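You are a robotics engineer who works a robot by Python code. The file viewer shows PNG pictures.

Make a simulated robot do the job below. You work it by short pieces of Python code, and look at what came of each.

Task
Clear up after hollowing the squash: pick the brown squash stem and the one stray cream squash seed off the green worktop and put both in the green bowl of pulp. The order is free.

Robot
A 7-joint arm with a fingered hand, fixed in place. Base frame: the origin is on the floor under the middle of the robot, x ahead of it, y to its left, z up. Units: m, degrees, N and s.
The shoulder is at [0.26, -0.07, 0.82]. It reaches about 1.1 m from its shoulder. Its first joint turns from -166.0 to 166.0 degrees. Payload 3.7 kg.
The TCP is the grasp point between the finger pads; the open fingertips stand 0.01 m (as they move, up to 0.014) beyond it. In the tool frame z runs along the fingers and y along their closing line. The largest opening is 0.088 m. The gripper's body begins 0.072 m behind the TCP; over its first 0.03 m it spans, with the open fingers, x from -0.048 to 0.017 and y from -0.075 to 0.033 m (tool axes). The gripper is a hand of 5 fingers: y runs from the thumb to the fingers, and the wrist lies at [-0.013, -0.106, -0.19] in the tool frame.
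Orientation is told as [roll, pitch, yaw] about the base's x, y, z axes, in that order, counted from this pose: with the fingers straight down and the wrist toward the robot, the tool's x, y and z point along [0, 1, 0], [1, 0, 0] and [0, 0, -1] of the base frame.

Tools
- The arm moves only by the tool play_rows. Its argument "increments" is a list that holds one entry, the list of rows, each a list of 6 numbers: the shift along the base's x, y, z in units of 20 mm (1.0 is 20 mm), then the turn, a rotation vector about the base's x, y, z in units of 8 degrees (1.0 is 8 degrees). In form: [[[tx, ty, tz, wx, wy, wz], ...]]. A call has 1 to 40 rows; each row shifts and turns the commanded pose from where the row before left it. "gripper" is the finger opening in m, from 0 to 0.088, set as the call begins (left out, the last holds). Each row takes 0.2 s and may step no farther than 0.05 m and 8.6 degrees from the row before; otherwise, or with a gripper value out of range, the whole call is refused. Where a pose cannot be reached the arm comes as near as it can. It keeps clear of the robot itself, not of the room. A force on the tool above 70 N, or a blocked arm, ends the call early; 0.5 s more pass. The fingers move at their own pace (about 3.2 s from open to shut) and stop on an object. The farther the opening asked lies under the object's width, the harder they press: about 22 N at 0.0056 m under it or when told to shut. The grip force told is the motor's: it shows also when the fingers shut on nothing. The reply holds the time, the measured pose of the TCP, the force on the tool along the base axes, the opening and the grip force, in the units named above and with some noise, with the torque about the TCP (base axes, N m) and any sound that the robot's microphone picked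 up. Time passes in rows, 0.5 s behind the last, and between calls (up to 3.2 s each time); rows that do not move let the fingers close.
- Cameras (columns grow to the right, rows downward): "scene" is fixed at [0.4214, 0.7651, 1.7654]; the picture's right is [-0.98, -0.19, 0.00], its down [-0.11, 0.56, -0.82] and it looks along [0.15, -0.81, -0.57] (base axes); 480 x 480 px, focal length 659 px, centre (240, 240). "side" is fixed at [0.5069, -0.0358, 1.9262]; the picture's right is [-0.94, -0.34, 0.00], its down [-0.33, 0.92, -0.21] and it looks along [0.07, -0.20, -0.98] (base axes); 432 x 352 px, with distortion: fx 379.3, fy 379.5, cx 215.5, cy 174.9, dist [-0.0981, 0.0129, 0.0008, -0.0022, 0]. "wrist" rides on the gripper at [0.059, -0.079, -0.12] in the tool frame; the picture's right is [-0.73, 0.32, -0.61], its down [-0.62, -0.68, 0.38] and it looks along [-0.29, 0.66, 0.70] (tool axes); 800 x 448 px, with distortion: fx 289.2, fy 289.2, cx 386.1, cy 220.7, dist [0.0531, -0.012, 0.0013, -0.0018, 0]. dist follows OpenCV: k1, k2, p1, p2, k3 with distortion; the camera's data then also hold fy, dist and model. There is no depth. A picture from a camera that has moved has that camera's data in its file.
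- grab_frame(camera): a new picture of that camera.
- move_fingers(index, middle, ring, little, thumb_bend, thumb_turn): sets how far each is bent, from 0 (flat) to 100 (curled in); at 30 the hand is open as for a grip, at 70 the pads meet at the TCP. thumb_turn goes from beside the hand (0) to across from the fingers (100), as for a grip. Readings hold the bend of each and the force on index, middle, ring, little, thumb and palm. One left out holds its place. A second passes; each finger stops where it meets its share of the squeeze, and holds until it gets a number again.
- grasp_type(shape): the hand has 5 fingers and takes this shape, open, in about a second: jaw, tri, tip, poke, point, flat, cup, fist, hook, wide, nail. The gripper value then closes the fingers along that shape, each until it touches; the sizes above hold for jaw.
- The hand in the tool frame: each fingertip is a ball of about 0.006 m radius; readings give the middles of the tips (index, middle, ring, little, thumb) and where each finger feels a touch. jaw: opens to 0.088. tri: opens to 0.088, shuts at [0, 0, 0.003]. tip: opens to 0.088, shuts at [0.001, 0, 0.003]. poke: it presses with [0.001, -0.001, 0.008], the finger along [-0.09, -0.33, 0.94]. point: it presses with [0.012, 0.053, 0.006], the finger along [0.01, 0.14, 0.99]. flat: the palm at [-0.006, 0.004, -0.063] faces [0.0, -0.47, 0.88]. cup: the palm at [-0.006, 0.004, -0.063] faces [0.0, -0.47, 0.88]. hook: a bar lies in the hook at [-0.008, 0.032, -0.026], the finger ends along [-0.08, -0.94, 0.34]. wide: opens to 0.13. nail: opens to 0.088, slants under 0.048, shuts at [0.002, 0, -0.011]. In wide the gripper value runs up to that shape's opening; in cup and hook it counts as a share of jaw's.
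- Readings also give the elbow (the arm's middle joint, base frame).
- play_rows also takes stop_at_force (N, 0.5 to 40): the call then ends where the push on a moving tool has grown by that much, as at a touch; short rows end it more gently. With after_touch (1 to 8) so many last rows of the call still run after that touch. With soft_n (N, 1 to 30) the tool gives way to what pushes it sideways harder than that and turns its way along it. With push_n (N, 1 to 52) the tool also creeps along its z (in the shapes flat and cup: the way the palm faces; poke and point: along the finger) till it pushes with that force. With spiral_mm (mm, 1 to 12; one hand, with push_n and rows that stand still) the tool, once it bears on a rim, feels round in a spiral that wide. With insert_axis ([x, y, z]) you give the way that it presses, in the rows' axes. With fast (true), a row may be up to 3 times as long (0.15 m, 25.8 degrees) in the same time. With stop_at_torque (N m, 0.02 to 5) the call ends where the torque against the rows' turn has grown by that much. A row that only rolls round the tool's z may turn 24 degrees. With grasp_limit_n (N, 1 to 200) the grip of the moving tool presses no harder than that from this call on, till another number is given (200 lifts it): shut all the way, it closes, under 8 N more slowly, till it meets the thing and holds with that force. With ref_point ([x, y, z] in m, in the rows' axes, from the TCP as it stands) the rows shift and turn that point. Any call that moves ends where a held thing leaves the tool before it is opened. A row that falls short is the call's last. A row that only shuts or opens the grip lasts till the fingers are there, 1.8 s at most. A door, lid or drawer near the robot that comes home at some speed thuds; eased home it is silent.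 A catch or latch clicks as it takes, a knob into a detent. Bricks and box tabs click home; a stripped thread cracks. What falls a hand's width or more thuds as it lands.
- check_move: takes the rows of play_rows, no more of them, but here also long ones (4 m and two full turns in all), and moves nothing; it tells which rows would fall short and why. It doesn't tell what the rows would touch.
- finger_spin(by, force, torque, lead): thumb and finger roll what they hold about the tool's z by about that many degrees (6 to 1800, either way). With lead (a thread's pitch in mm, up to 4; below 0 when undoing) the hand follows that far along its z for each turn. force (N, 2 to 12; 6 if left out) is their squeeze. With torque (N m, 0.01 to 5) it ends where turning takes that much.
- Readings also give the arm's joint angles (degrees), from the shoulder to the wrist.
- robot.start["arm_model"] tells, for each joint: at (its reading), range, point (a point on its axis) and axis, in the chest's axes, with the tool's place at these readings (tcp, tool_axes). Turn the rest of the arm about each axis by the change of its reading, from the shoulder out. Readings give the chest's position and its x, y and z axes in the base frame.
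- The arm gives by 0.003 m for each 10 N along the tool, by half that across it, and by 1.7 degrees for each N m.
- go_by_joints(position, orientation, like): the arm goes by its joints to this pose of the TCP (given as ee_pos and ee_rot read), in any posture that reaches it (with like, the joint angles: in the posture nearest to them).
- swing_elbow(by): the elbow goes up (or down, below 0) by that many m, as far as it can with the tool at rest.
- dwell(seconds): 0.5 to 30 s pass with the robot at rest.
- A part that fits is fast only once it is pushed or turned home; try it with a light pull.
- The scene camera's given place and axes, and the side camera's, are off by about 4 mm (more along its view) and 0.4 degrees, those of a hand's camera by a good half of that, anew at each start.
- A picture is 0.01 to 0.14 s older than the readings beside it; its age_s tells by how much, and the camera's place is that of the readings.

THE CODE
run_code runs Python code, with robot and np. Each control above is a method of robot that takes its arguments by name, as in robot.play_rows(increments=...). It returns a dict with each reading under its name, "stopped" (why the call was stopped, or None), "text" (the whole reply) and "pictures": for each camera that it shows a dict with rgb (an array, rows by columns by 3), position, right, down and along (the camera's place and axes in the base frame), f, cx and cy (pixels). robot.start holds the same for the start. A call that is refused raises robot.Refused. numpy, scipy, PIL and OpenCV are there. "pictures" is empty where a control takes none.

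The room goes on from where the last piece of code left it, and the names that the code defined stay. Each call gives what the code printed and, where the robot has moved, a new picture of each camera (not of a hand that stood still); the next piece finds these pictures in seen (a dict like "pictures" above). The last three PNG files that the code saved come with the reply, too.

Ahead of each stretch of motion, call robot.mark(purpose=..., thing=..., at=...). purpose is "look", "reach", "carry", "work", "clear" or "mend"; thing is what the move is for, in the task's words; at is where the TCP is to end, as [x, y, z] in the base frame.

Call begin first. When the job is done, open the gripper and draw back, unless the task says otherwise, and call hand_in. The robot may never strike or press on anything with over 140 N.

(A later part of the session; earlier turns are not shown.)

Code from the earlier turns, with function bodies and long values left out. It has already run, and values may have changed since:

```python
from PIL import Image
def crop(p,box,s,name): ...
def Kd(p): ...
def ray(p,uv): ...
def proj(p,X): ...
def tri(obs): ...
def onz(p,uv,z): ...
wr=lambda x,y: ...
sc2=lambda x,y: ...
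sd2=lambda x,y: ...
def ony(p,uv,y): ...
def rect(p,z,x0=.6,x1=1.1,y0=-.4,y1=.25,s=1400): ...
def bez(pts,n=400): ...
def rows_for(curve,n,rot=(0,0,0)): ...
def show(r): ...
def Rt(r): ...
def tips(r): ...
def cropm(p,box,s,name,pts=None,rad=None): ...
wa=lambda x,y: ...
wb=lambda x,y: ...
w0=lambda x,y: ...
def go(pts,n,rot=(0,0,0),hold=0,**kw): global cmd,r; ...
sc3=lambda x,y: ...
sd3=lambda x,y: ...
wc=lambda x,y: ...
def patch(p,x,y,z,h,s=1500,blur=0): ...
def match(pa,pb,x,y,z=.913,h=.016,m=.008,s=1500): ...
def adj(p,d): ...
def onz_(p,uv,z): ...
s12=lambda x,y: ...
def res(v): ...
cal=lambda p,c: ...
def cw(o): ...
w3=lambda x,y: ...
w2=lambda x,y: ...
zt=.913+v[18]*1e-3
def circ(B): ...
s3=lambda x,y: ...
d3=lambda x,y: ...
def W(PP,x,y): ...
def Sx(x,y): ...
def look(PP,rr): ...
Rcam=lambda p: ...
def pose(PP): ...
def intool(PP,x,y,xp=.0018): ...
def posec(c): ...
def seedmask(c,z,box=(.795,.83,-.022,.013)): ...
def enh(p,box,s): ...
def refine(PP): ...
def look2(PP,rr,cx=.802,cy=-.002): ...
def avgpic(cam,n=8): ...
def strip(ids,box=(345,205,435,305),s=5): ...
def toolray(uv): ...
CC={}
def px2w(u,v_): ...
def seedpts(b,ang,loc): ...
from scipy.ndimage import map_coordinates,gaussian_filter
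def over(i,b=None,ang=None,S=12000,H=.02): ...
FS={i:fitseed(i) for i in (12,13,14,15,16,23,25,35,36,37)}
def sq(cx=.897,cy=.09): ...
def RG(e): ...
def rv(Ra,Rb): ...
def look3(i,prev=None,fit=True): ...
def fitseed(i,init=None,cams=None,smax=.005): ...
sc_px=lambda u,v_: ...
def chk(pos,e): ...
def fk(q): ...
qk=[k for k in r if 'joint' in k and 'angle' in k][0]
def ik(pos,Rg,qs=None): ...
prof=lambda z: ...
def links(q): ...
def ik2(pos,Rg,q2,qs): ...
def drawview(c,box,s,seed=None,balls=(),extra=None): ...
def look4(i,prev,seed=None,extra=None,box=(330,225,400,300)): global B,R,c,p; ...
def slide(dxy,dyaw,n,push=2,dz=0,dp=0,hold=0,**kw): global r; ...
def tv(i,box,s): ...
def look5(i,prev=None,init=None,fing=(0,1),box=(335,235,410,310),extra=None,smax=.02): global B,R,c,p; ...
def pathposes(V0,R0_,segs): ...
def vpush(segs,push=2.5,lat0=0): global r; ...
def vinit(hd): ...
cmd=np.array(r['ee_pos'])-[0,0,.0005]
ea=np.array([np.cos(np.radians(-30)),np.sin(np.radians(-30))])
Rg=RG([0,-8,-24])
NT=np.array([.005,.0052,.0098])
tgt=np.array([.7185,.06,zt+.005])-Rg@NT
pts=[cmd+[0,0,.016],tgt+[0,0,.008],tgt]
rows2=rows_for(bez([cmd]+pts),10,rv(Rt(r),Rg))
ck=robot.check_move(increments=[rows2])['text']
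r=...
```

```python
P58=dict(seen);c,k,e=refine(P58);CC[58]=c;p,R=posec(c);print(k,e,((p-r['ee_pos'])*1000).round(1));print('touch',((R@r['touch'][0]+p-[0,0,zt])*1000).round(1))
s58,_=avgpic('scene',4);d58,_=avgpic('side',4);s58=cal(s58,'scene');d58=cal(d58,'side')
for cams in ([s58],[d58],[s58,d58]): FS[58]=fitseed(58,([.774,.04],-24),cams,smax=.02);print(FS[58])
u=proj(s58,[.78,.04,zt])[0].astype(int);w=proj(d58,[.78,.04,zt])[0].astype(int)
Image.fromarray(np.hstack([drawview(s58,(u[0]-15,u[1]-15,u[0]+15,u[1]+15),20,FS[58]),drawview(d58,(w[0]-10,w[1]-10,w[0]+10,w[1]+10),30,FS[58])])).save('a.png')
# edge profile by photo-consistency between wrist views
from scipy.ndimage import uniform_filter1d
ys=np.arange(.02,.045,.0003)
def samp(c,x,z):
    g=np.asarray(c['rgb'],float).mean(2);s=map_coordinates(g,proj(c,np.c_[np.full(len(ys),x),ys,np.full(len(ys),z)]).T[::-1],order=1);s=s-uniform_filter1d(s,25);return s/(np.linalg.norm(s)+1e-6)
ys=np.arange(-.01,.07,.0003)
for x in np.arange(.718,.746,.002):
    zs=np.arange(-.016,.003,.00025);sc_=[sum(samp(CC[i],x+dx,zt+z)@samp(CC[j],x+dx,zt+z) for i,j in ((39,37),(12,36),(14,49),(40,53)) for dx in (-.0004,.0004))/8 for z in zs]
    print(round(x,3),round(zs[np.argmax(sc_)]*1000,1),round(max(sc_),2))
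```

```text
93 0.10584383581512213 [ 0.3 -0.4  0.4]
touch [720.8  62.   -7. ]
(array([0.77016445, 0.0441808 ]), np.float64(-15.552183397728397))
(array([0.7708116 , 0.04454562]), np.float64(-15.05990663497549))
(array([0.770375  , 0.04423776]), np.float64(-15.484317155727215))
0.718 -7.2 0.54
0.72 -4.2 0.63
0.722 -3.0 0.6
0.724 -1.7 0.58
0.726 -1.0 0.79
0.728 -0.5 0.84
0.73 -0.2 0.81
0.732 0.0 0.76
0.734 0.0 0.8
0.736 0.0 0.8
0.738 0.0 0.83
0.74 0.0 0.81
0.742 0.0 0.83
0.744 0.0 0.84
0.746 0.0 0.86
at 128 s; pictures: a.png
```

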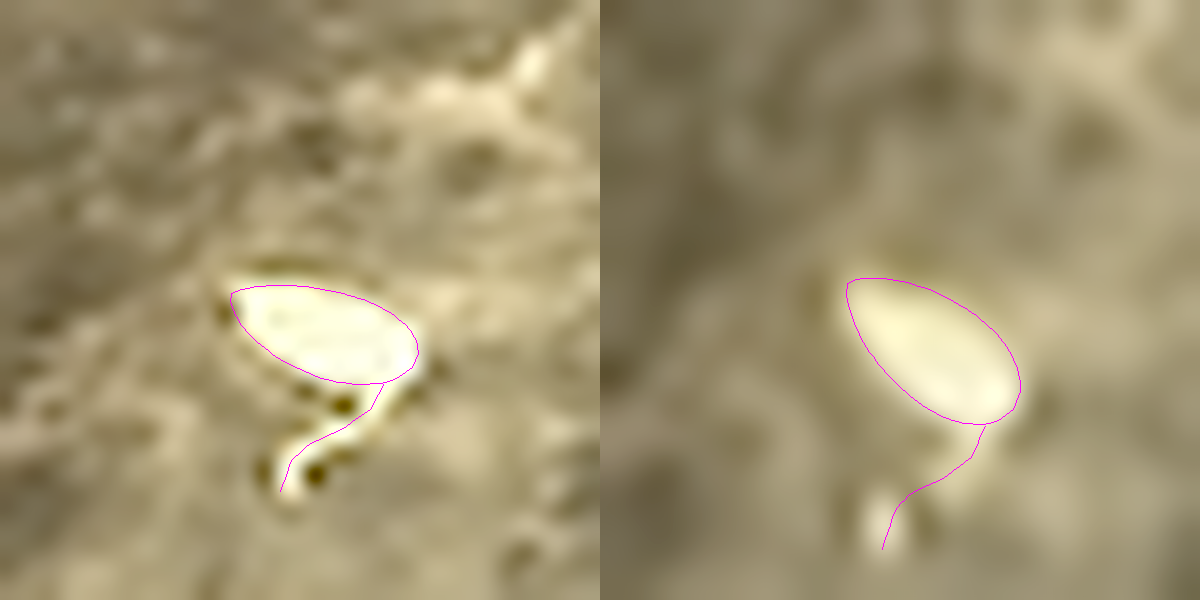

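```python
r=robot.dwell(seconds=.6);print(r['text'].split('\n')[4],r['text'].split('\n')[10],r['touch'][0])
cmd=np.array(r['ee_pos'])
go([cmd+[0,0,.008],cmd+[.0065,0,.0095]],4)
r=robot.play_rows(increments=[[[0,0,-.05,0,0,0]]*8],stop_at_force=1.5);show(r);r59=r
print(((Rt(r)@r['touch'][0]+r['ee_pos']-[0,0,zt])*1000).round(1) if r.get('touch') else None)
```

```text
Traceback (most recent call last):
  File "code155", line 2, in <module>
    r=robot.dwell(seconds=.6);print(r['text'].split('\n')[4],r['text'].split('\n')[10],r['touch'][0])
                                                                                       ~^^^^^^^^^
KeyError: 'touch'
at 128 s; pictures: scene, wrist, side
```

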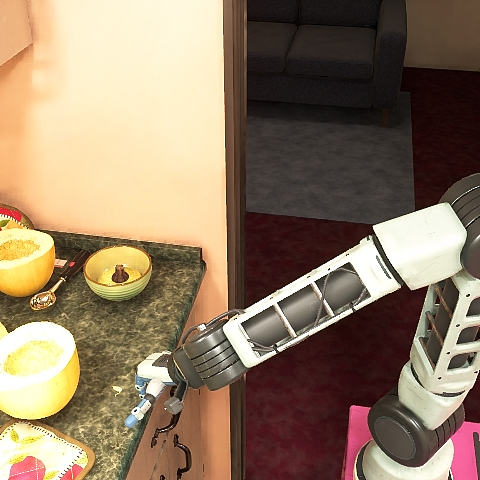

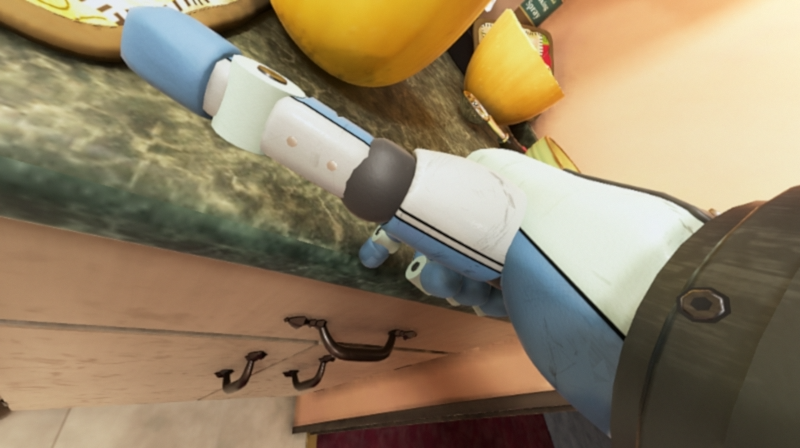

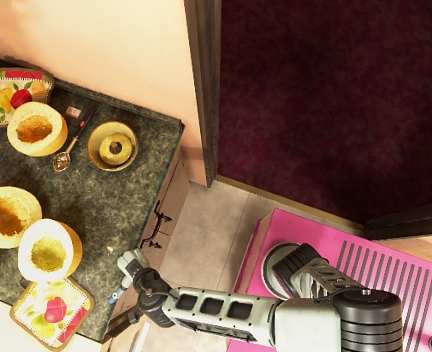

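```python
show(r);P59=dict(seen)
Image.fromarray(np.hstack([enh(q['wrist'],(335,220,410,295),9) for q in (P58,P59)])).save('a.png')
```

```text
t: 128.4
ee_pos: [0.7091, 0.0574, 0.9106]
ee_rot: [0.1, -8.1, -24.3]
ft_force: [-0.2, -0.6, -0.3]
mean force: [-0.53, -0.1, 1.03]
ft_torque: [-0.05, 0.0, 0.0]
width: 0.0975
finger_force: 0.0
shape: fingers
bend: [67.0, 96.0, 95.0, 96.0, 35.0, 7.0]
finger forces: [0.1, 0.0, 0.0, 0.1, 0.0, 0.0]
fingertips: [[0.0052, 0.0098, 0.0028], [-0.0071, -0.0091, -0.0436], [-0.0213, -0.0067, -0.0452], [-0.03, -0.0074, -0.0514], [0.0897, -0.027, -0.0609]]
joint angles: [35.5, -9.9, 57.5, 129.9, -48.4, 32.3, 84.8]
elbow: [0.2322, -0.0088, 1.2823]
chest position: [0.2615, 0.0008, 0.819]
chest axes: [[1.0, 0.0, -0.0009], [0.0, 1.0, 0.0], [0.0009, 0.0, 1.0]]
at 128 s; pictures: a.png
```

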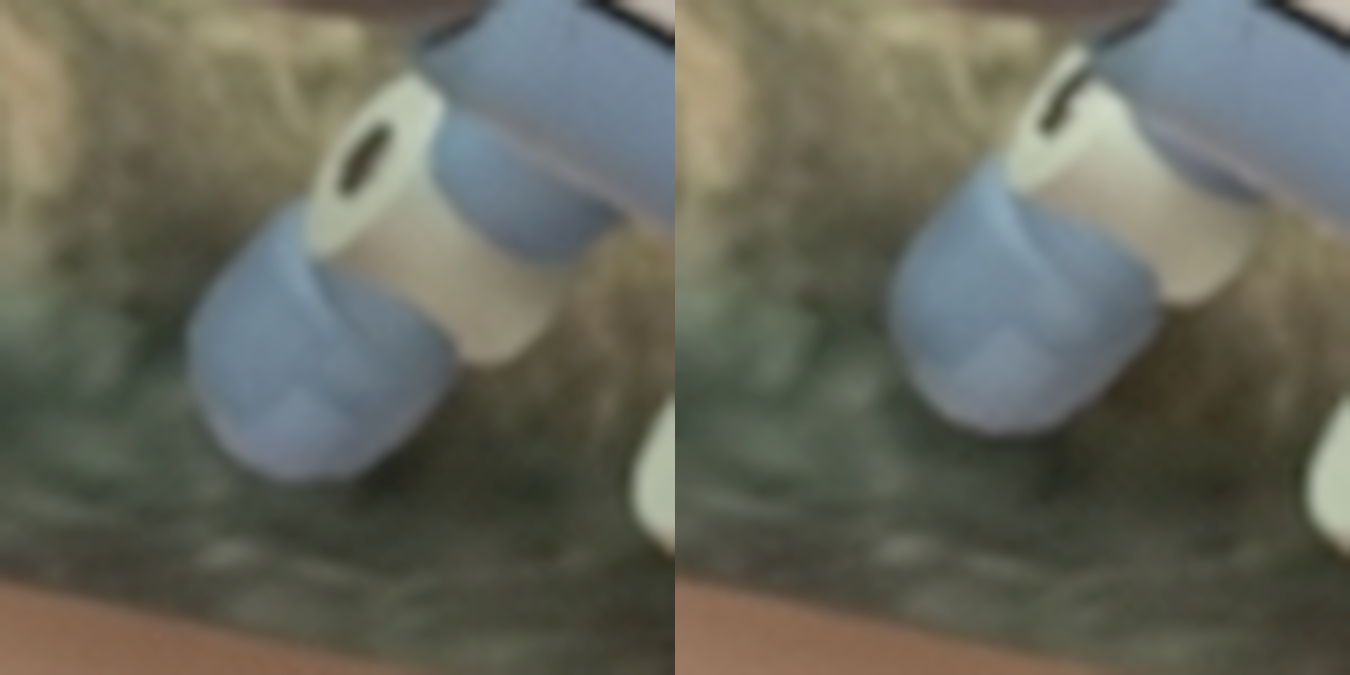

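```python
def rep(tag=''):
    T=r.get('touch');t=T[0] if T else None
    print(tag,'t',r['t'],r['ee_pos'],'F',r['ft_force'],'ff',r[[k for k in r if 'finger' in k and 'forces' in k][0]],'b',r['bend'][0],'tip',r['fingertips'][0],((tips(r)[0]-[0,0,zt])*1000).round(1).tolist(),
          'touch',None if t is None or isinstance(t,str) else (((np.array(t)-r['fingertips'][0])*1000).round(1).tolist(),((Rt(r)@t+r['ee_pos']-[0,0,zt])*1000).round(1).tolist()),r['stopped'] and r['stopped'][:50])
r=robot.play_rows(increments=[[[0,0,.11,0,0,0]]*2]);rep('up')
r=robot.play_rows(increments=[[[.05,0,0,0,0,0]]*14],stop_at_force=1.0);rep('in');r60=r
```

```text
up t 129.7 [0.7096, 0.0574, 0.9159] F [-0.6, -0.2, 0.2] ff [0.1, 0.0, 0.0, 0.1, 0.1, 0.0] b 71.0 tip [0.0056, 0.0065, 0.0029] [718.1, 59.7, 4.3] touch None None
in t 131.9 [0.7155, 0.0581, 0.9166] F [-0.3, 0.3, 0.9] ff [0.3, 0.0, 0.0, 0.0, 0.0, 0.0] b 71.0 tip [0.0056, 0.0065, 0.0029] [724.0, 60.4, 5.0] touch None stopped in row 8: the force on the tool changed by
at 132 s; pictures: scene, wrist, side
```

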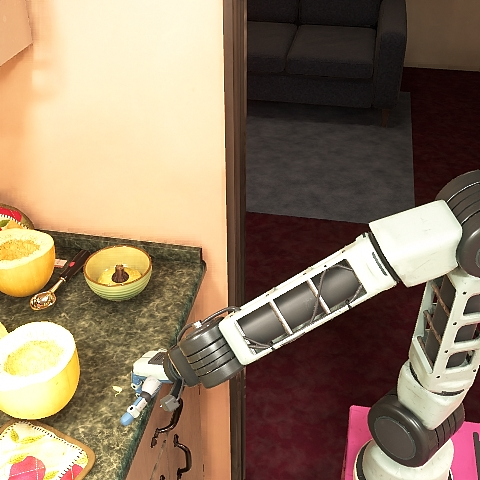

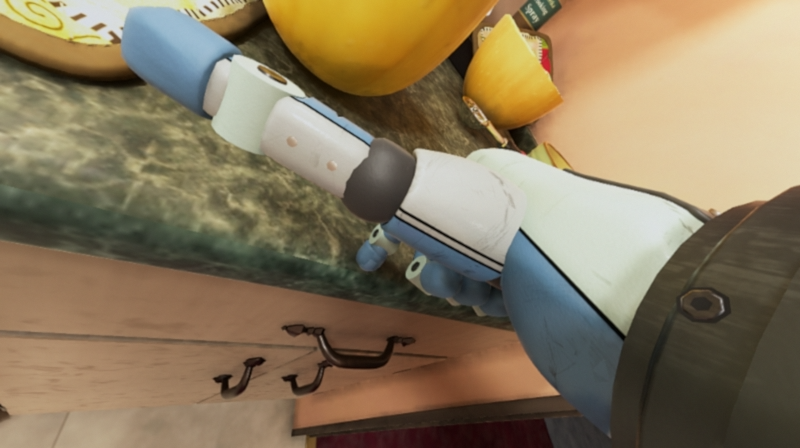

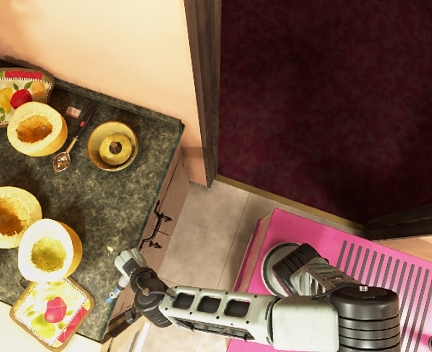

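```python
r=robot.play_rows(increments=[[[-.07,0,0,0,0,0]]*2]);rep('out')
r=robot.play_rows(increments=[[[0,0,-.05,0,0,0]]*10],stop_at_force=1.2);rep('down');r61=r
```

```text
out t 132.6 [0.7126, 0.0589, 0.9154] F [-0.6, -0.8, -0.1] ff [0.0, 0.1, 0.1, 0.0, 0.0, 0.1] b 71.0 tip [0.0056, 0.0065, 0.0029] [721.1, 61.2, 3.8] touch None None
down t 134.3 [0.7122, 0.0577, 0.9129] F [-1.3, 0.0, 0.7] ff [0.7, 0.0, 0.1, 0.0, 0.0, 0.0] b 71.0 tip [0.007, 0.005, 0.0018] [719.8, 61.9, 2.2] touch ([3.7, 5.2, 2.2], [726.3, 63.1, 0.8]) stopped in row 6: the force on the tool changed by
at 134 s; pictures: scene, wrist, side
```

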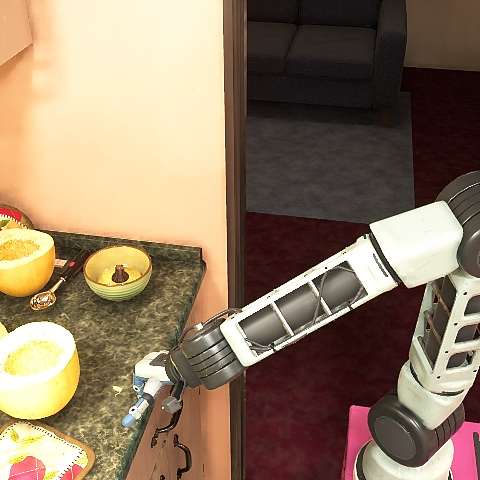

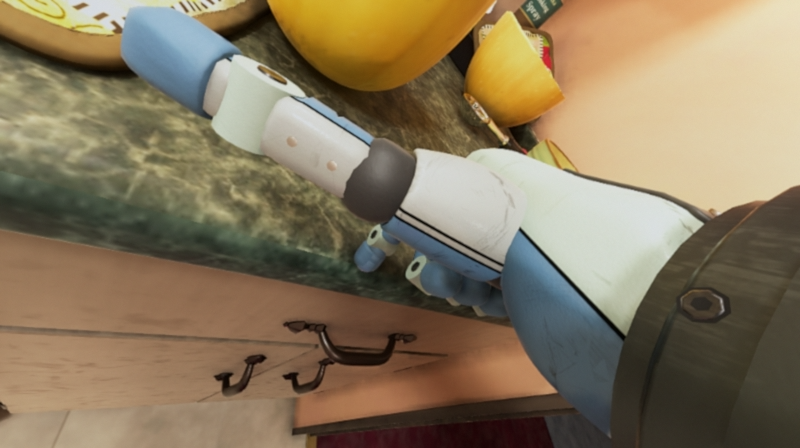

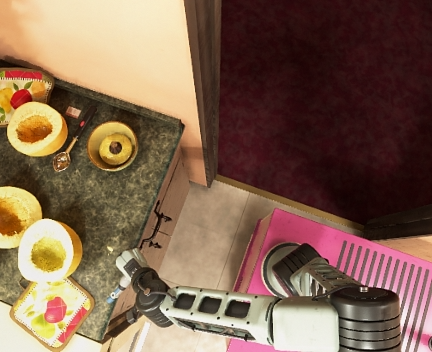

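```python
P61=dict(seen);c,k,e=refine(P61);CC[61]=c;p,R=posec(c);print(k,e,((p-r['ee_pos'])*1000).round(1))
print('corner',((R@(np.array(r['fingertips'][0])+[.0035,.0005,.0063])+p-[0,0,zt])*1000).round(1))
Image.fromarray(np.hstack([enh(q['wrist'],(335,220,410,295),8) for q in (P58,P59,P61)])).save('a.png')
```

```text
81 0.11740401260391309 [ 1.  -0.5 -0.5]
corner [723.5  64.1  -4.4]
at 134 s; pictures: a.png
```

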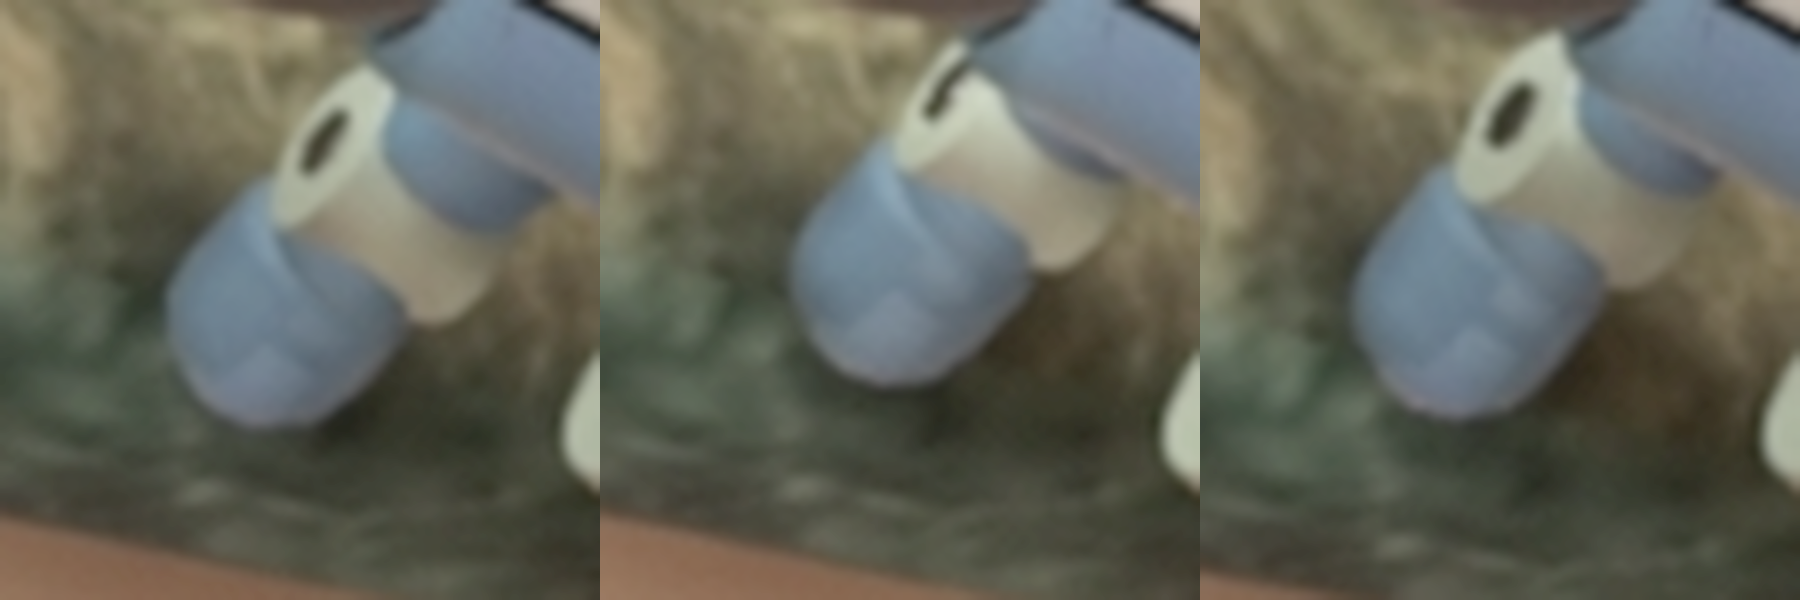

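```python
cmd=np.array(r['ee_pos']);rows=rows_for(bez([cmd,cmd+[-.0068,0,.0005]]),3)
r=robot.play_rows(increments=[rows]);rep('out')
r=robot.play_rows(increments=[[[0,0,-.05,0,0,0]]*11],stop_at_force=1.2);rep('down');r62=r
```

```text
out t 135.1 [0.7055, 0.059, 0.9126] F [0.1, -0.5, 0.6] ff [0.1, 0.0, 0.0, 0.1, 0.0, 0.0] b 70.0 tip [0.0066, 0.0062, 0.0024] [714.1, 62.4, 1.5] touch None None
down t 136.3 [0.7061, 0.0585, 0.9123] F [0.4, -0.4, 0.4] ff [0.3, 0.0, 0.0, 0.0, 0.1, 0.0] b 70.0 tip [0.0066, 0.0062, 0.0024] [714.7, 61.9, 1.2] touch ([3.1, 0.1, 7.1], [717.0, 64.2, -5.8]) stopped in row 4: the force on the tool changed by
at 136 s; pictures: scene, wrist, side
```

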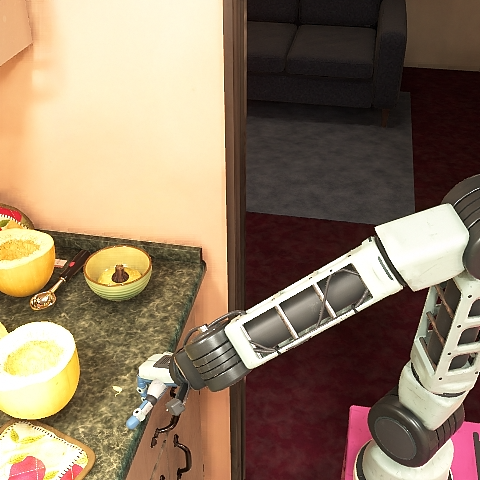

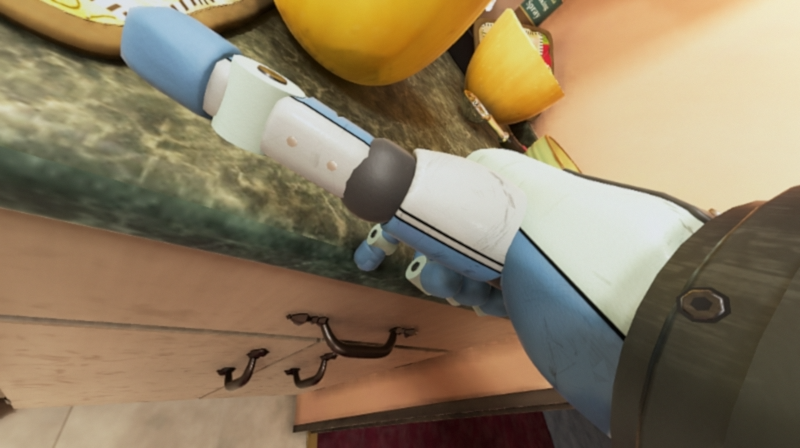

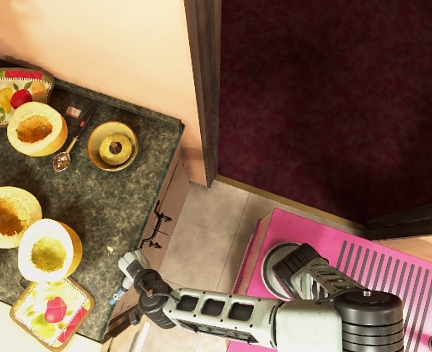

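```python
P62=dict(seen);c,k,e=refine(P62);CC[62]=c;p,R=posec(c);print(k,e,((p-r['ee_pos'])*1000).round(1))
print('corner',((R@(np.array(r['fingertips'][0])+[.0035,.0005,.0063])+p-[0,0,zt])*1000).round(1))
```

```text
104 0.1057670941156914 [ 0.7 -0.  -1.4]
corner [718.1  64.5  -6.3]
at 136 s; pictures: none, as the robot has not moved
```

```python
b,a=FS[58];a=np.radians(a);ea=np.array([np.cos(a),np.sin(a)])
Rg=RG([3,-3,-17]);NT=np.array([.0062,.0062,.0091])
tgt=np.r_[b+ea*(.0188+.0035),zt+.0015]-Rg@NT
hp3=np.array([[.012,.033,-.03],[.018,.036,-.06],[.02,.033,-.086],[.02,.02,-.109],[.096,-.027,-.061],[.09,-.02,-.061],[.06,-.018,-.07]])
X=hp3@Rg.T+tgt;print((np.hypot(X[:,0]-.897,X[:,1]-.09)-prof(X[:,2])).round(3))
robot.mark(purpose="reach",thing="cream squash seed",at=tgt.round(4).tolist())
cmd=np.array(r['ee_pos'])
go([cmd+[-.003,0,.03],tgt+[.002,0,.022],tgt],10,rot=rv(Rt(r),Rg));r63=r
```

```text
[0.028 0.019 0.022 0.032 0.049 0.041 0.044]
t: 138.7
ee_pos: [0.7832, 0.034, 0.9189]
ee_rot: [2.9, -3.0, -17.0]
ft_force: [0.7, 0.8, 0.6]
ft_torque: [0.04, 0.0, 0.0]
width: 0.0947
finger_force: 1.0
shape: fingers
bend: [70.0, 96.0, 95.0, 96.0, 35.0, 7.0]
finger forces: [1.4, 0.1, 0.0, 0.1, 0.0, 0.1]
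fingertips: [[0.0066, 0.0062, 0.0024], [-0.0071, -0.0091, -0.0436], [-0.0213, -0.0067, -0.0452], [-0.03, -0.0074, -0.0514], [0.0897, -0.027, -0.0609]]
touch: [[0.0045, 0.0068, 0.0088], -, -, -, -]
joint angles: [31.7, 1.3, 48.5, 121.0, -43.9, 29.2, 67.9]
elbow: [0.3109, -0.0613, 1.2868]
joints allow a turn about the tool's z of: [180.0, -10.0]
chest position: [0.2616, 0.0007, 0.819]
chest axes: [[1.0, 0.0, -0.0009], [0.0, 1.0, 0.0002], [0.0009, -0.0002, 1.0]]
at 139 s; pictures: scene, wrist, side
```

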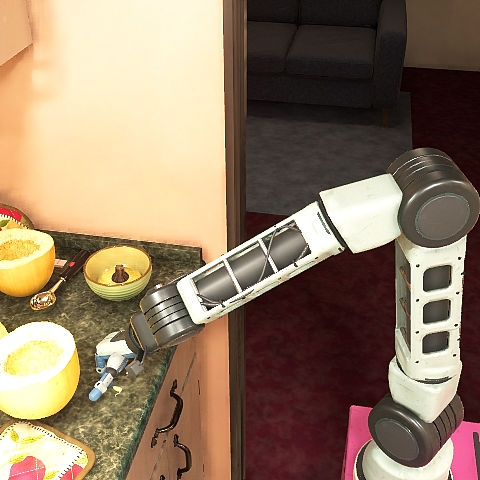

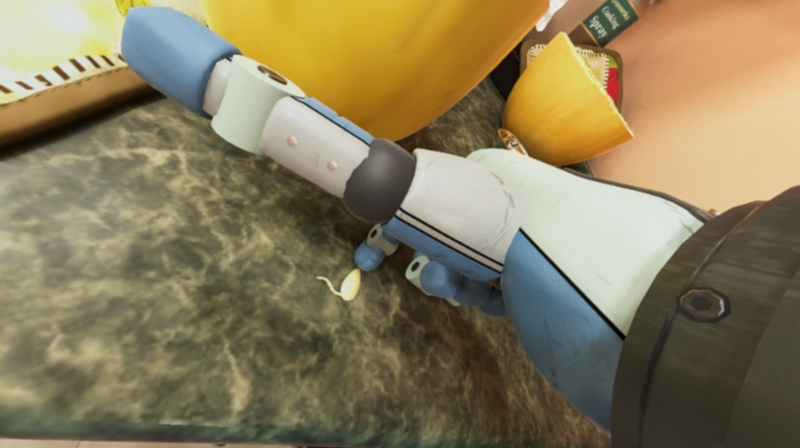

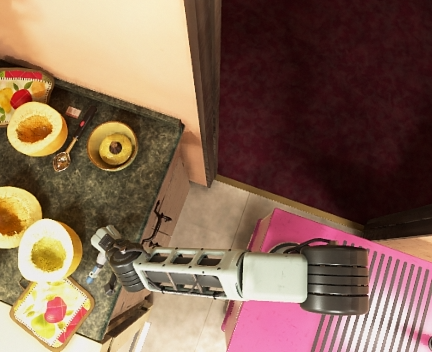

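```python
P63=dict(seen);look5(63,None,FS[58],fing=(0,),box=(325,235,400,310))
```

```text
pnp 96 0.15 [ 0.7  0.3 -0.1]
balls [[791.9, 38.9, 7.4]]
touch 0 [ 0.4 -2.  -6.5] [792.3, 36.9, 1.0]
seed [0.7696 0.0457] -17.7 balls in seed frame [[23.4, 0.3]]
at 139 s; pictures: a.png, b.png
```

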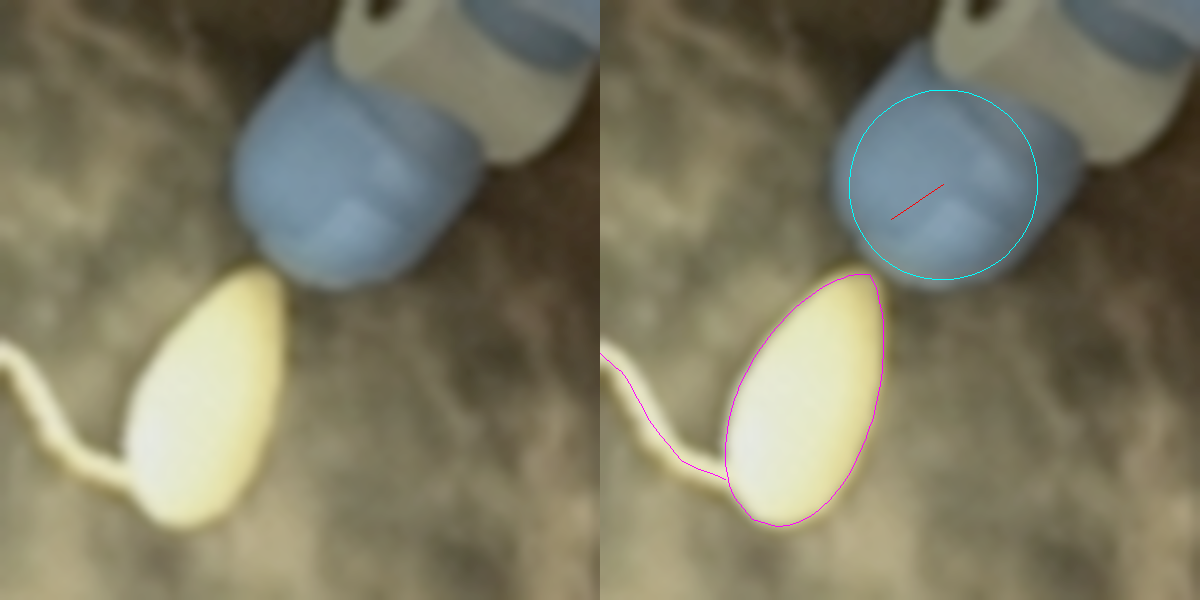

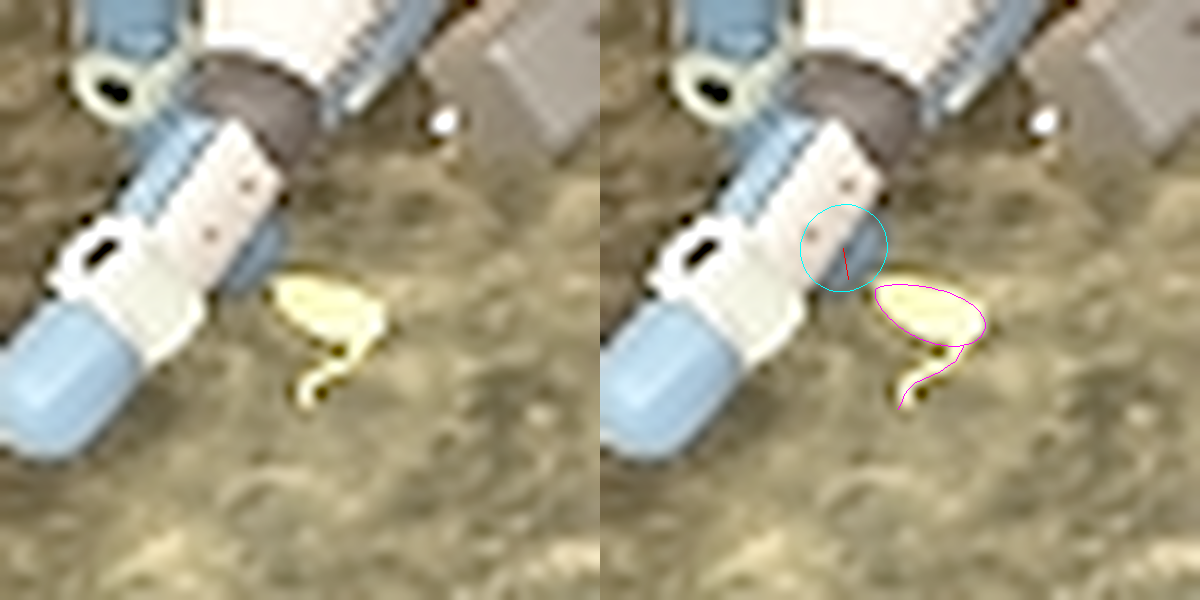

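```python
robot.mark(purpose="work",thing="cream squash seed",at=[0.73,0.05,0.919])
def npush(ds,hd,e,n,push=1.5):
    global r,Rg
    h=np.radians(hd);Rn=RG(e)
    rows=rows_for(bez([np.zeros(3),-ds*np.array([np.cos(h),np.sin(h),0])]),n,rv(Rg,Rn));Rg=Rn
    r=robot.play_rows(increments=[rows],push_n=push,insert_axis=[0,0,-1],ref_point=(Rt(r)@NT).round(4).tolist());rep();print(r['ee_rot'],r[qk]);return r
r64=npush(.014,-22,[1.7,1,-15],6)
```

```text
t 140.3 [0.7711, 0.0391, 0.919] F [0.8, -1.3, 0.4] ff [0.9, 0.1, 0.0, 0.0, 0.0, 0.0] b 70.0 tip [0.0066, 0.0062, 0.0024] [778.8, 43.9, 7.1] touch ([-3.0, 1.2, 7.4], [779.1, 41.0, -0.5]) None
[1.7, 1.2, -15.0] [32.2, 0.8, 48.7, 120.0, -33.9, 31.7, 56.6]
at 140 s; pictures: scene, wrist, side
```

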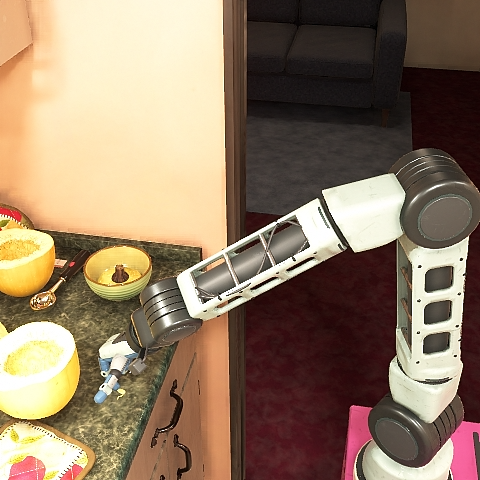

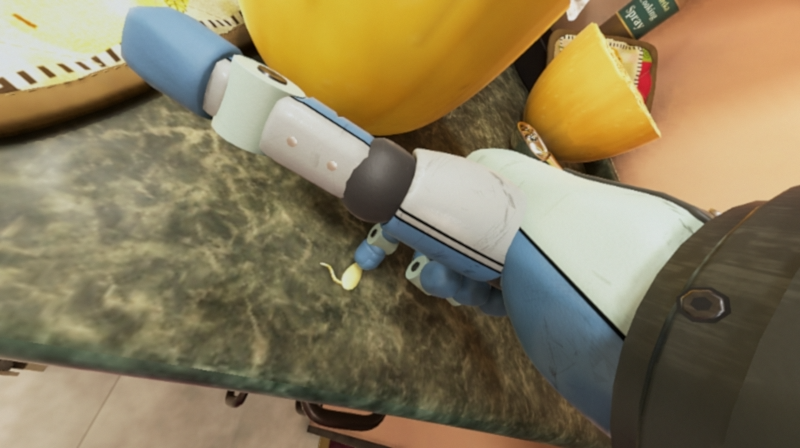

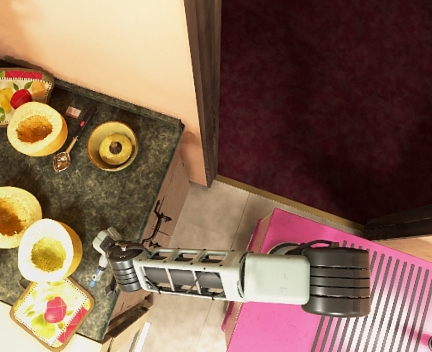

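```python
def ninit(hd):
    V=Rt(r)@NT+r['ee_pos'];h=np.radians(hd);return (V[:2]-.02*np.array([np.cos(h),np.sin(h)]),hd)
P64=dict(seen);look5(64,63,ninit(-15),fing=(0,),box=(325,235,400,310))
```

```text
pnp 77 0.15 [ 0.7 -0.4  0.5]
balls [[779.4, 43.6, 7.5]]
touch 0 [ 0.2 -2.9 -7.5] [779.6, 40.7, -0.0]
seed [0.7622 0.0504] -23.6 balls in seed frame [[18.5, 0.6]]
at 140 s; pictures: a.png, b.png
```

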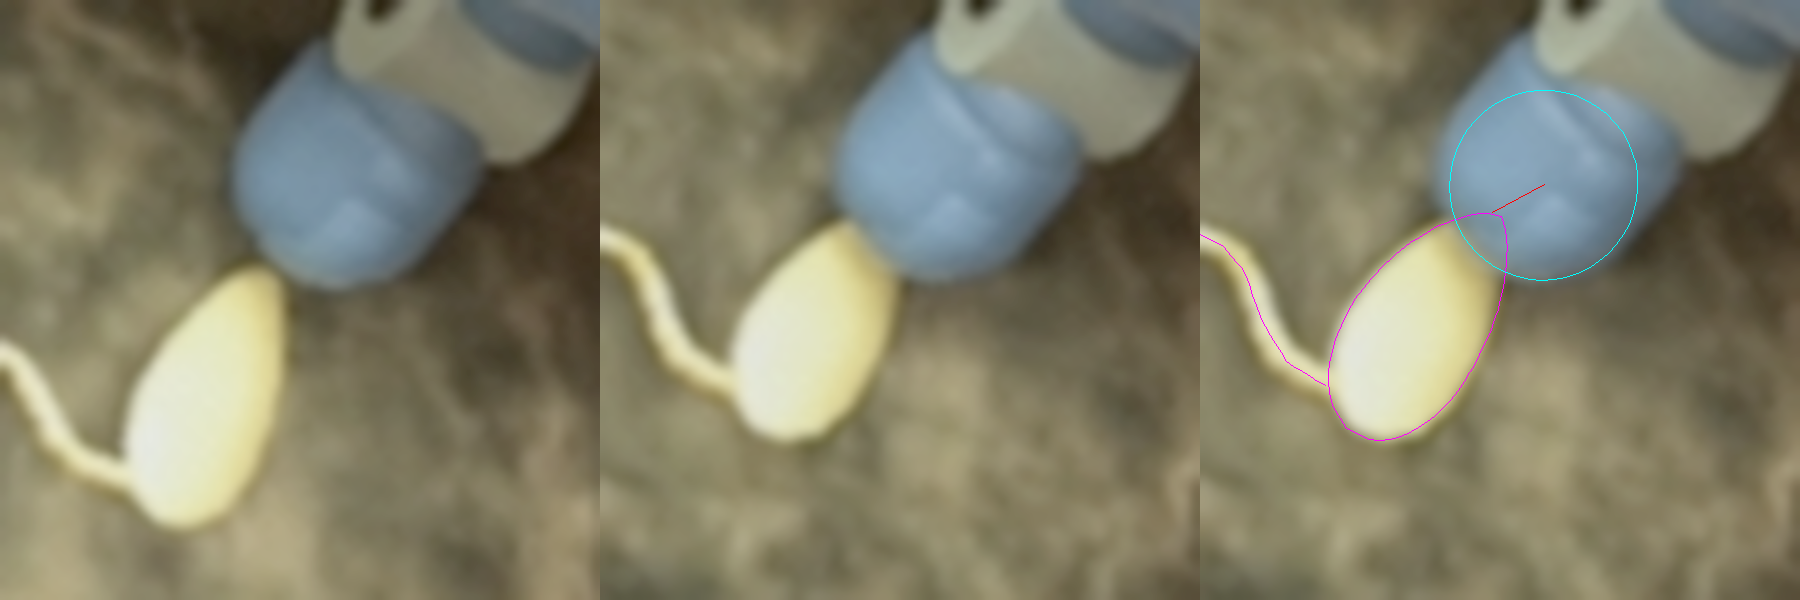

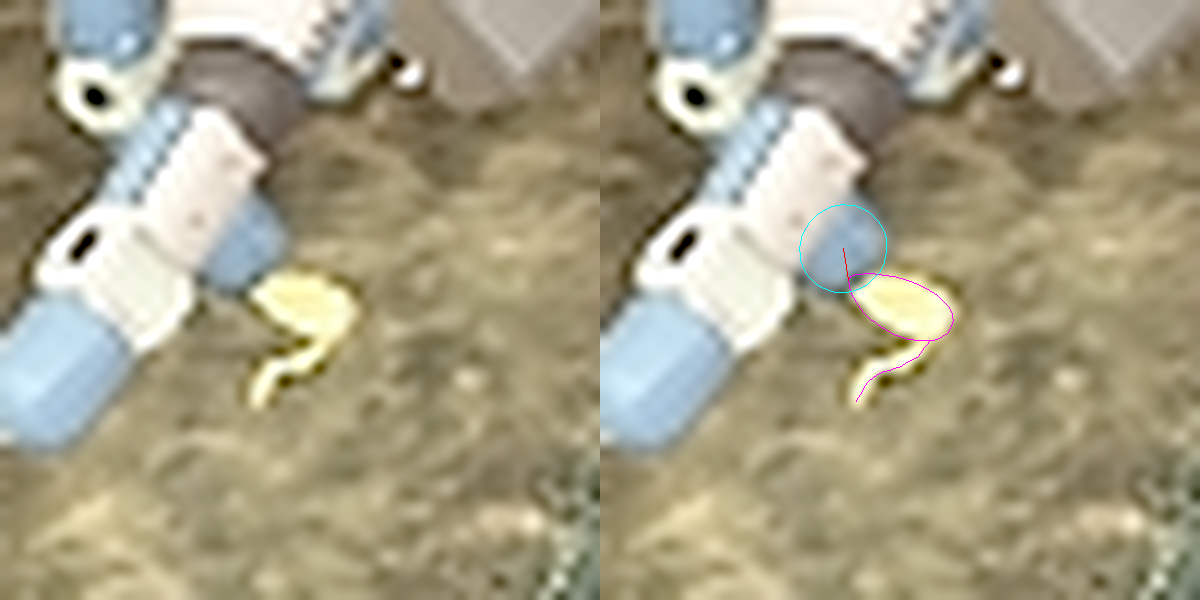

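```python
r65=npush(.009,-37,[.8,2,-17],5)
```

```text
t 141.6 [0.7651, 0.0446, 0.9186] F [2.0, 0.0, 3.1] ff [3.6, 0.1, 0.1, 0.0, 0.0, 0.0] b 70.0 tip [0.0066, 0.0062, 0.0024] [772.9, 49.2, 6.5] touch ([-2.4, 0.2, 6.5], [772.2, 47.0, -0.1]) None
[0.9, 1.9, -16.5] [31.2, 0.7, 49.2, 119.9, -35.1, 34.2, 59.6]
at 142 s; pictures: scene, wrist, side
```

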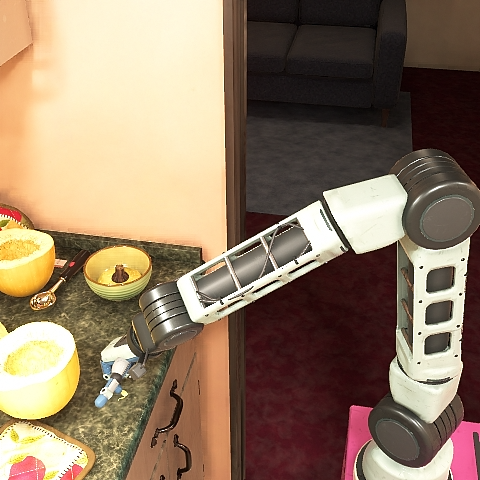

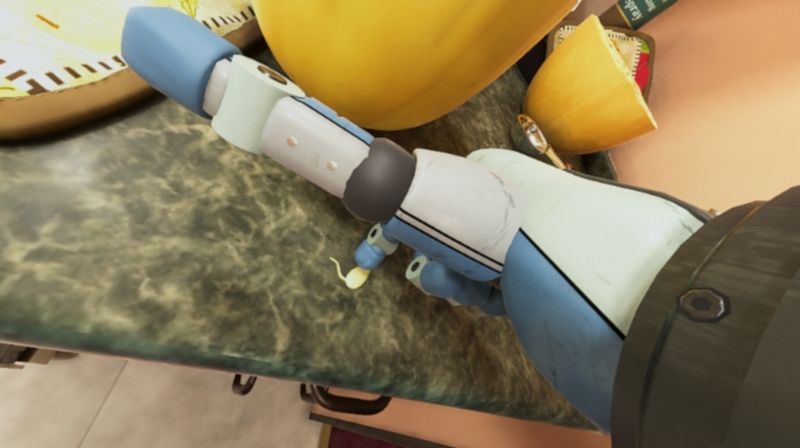

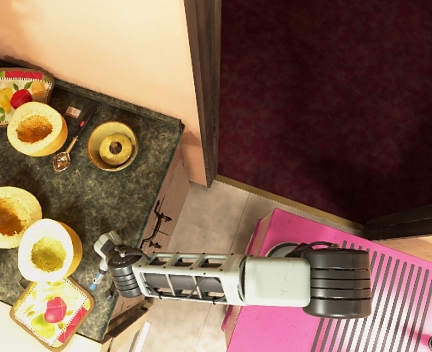

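```python
P65=dict(seen);look5(65,64,ninit(-17),fing=(0,),box=(315,235,390,310),smax=.013)
```

```text
pnp 71 0.19 [-0.3  0.5  1.3]
balls [[772.6, 49.7, 7.8]]
touch 0 [-0.7 -2.2 -6.5] [771.9, 47.5, 1.2]
seed [0.7573 0.0552] -36.6 balls in seed frame [[15.6, 4.7]]
at 142 s; pictures: a.png, b.png
```

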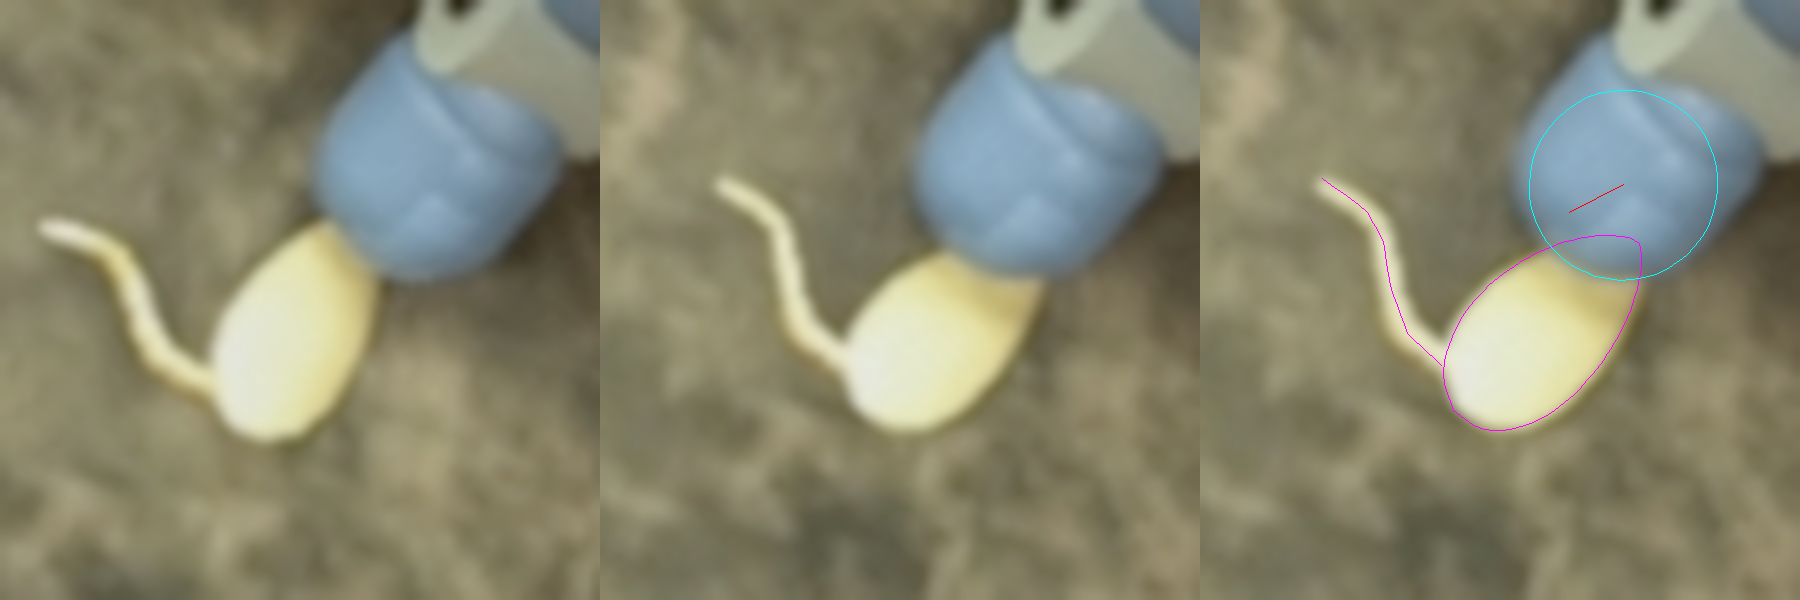

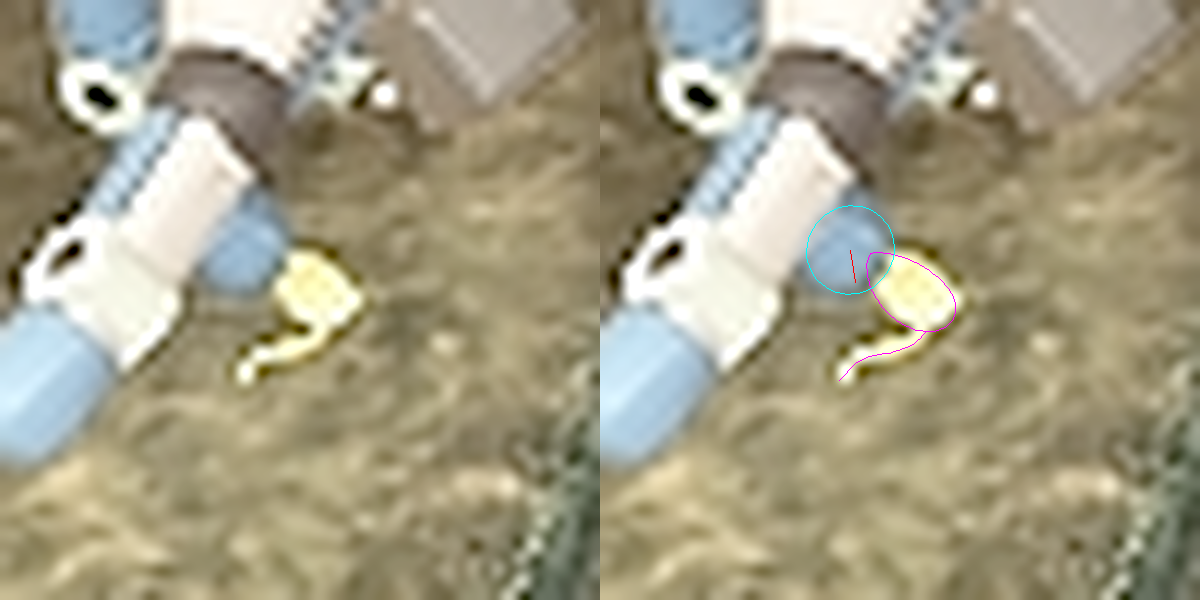

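```python
import inspect
print(FS[65]); print(r65['text'])
from PIL import Image
for c in ('scene','side','wrist'):
    p=robot.grab_frame(camera=c)['pictures'][c]
    Image.fromarray(np.array(p['rgb']).astype(np.uint8)).resize((p['rgb'].shape[1]*2,p['rgb'].shape[0]*2),Image.BICUBIC).save(c+'.png')
```

```text
(array([0.75726892, 0.05517462]), np.float64(-36.55198875092627))
t: 141.6
ee_pos: [0.7651, 0.0446, 0.9186]
ee_rot: [0.9, 1.9, -16.5]
ft_force: [2.0, 0.0, 3.1]
ft_torque: [0.05, -0.04, -0.01]
width: 0.095
finger_force: 1.4
shape: fingers
bend: [70.0, 96.0, 95.0, 96.0, 35.0, 7.0]
finger forces: [3.6, 0.1, 0.1, 0.0, 0.0, 0.0]
fingertips: [[0.0066, 0.0062, 0.0024], [-0.0071, -0.0091, -0.0436], [-0.0213, -0.0067, -0.0452], [-0.03, -0.0074, -0.0514], [0.0897, -0.027, -0.0609]]
touch: [[0.0042, 0.0064, 0.0089], -, -, -, -]
joint angles: [31.2, 0.7, 49.2, 119.9, -35.1, 34.2, 59.6]
elbow: [0.3052, -0.0591, 1.2869]
joints allow a turn about the tool's z of: [130.0, -10.0]
chest position: [0.2616, 0.0006, 0.819]
chest axes: [[1.0, 0.0, -0.0009], [0.0, 1.0, 0.0002], [0.0009, -0.0002, 1.0]]
at 142 s; pictures: scene.png, side.png, wrist.png
```

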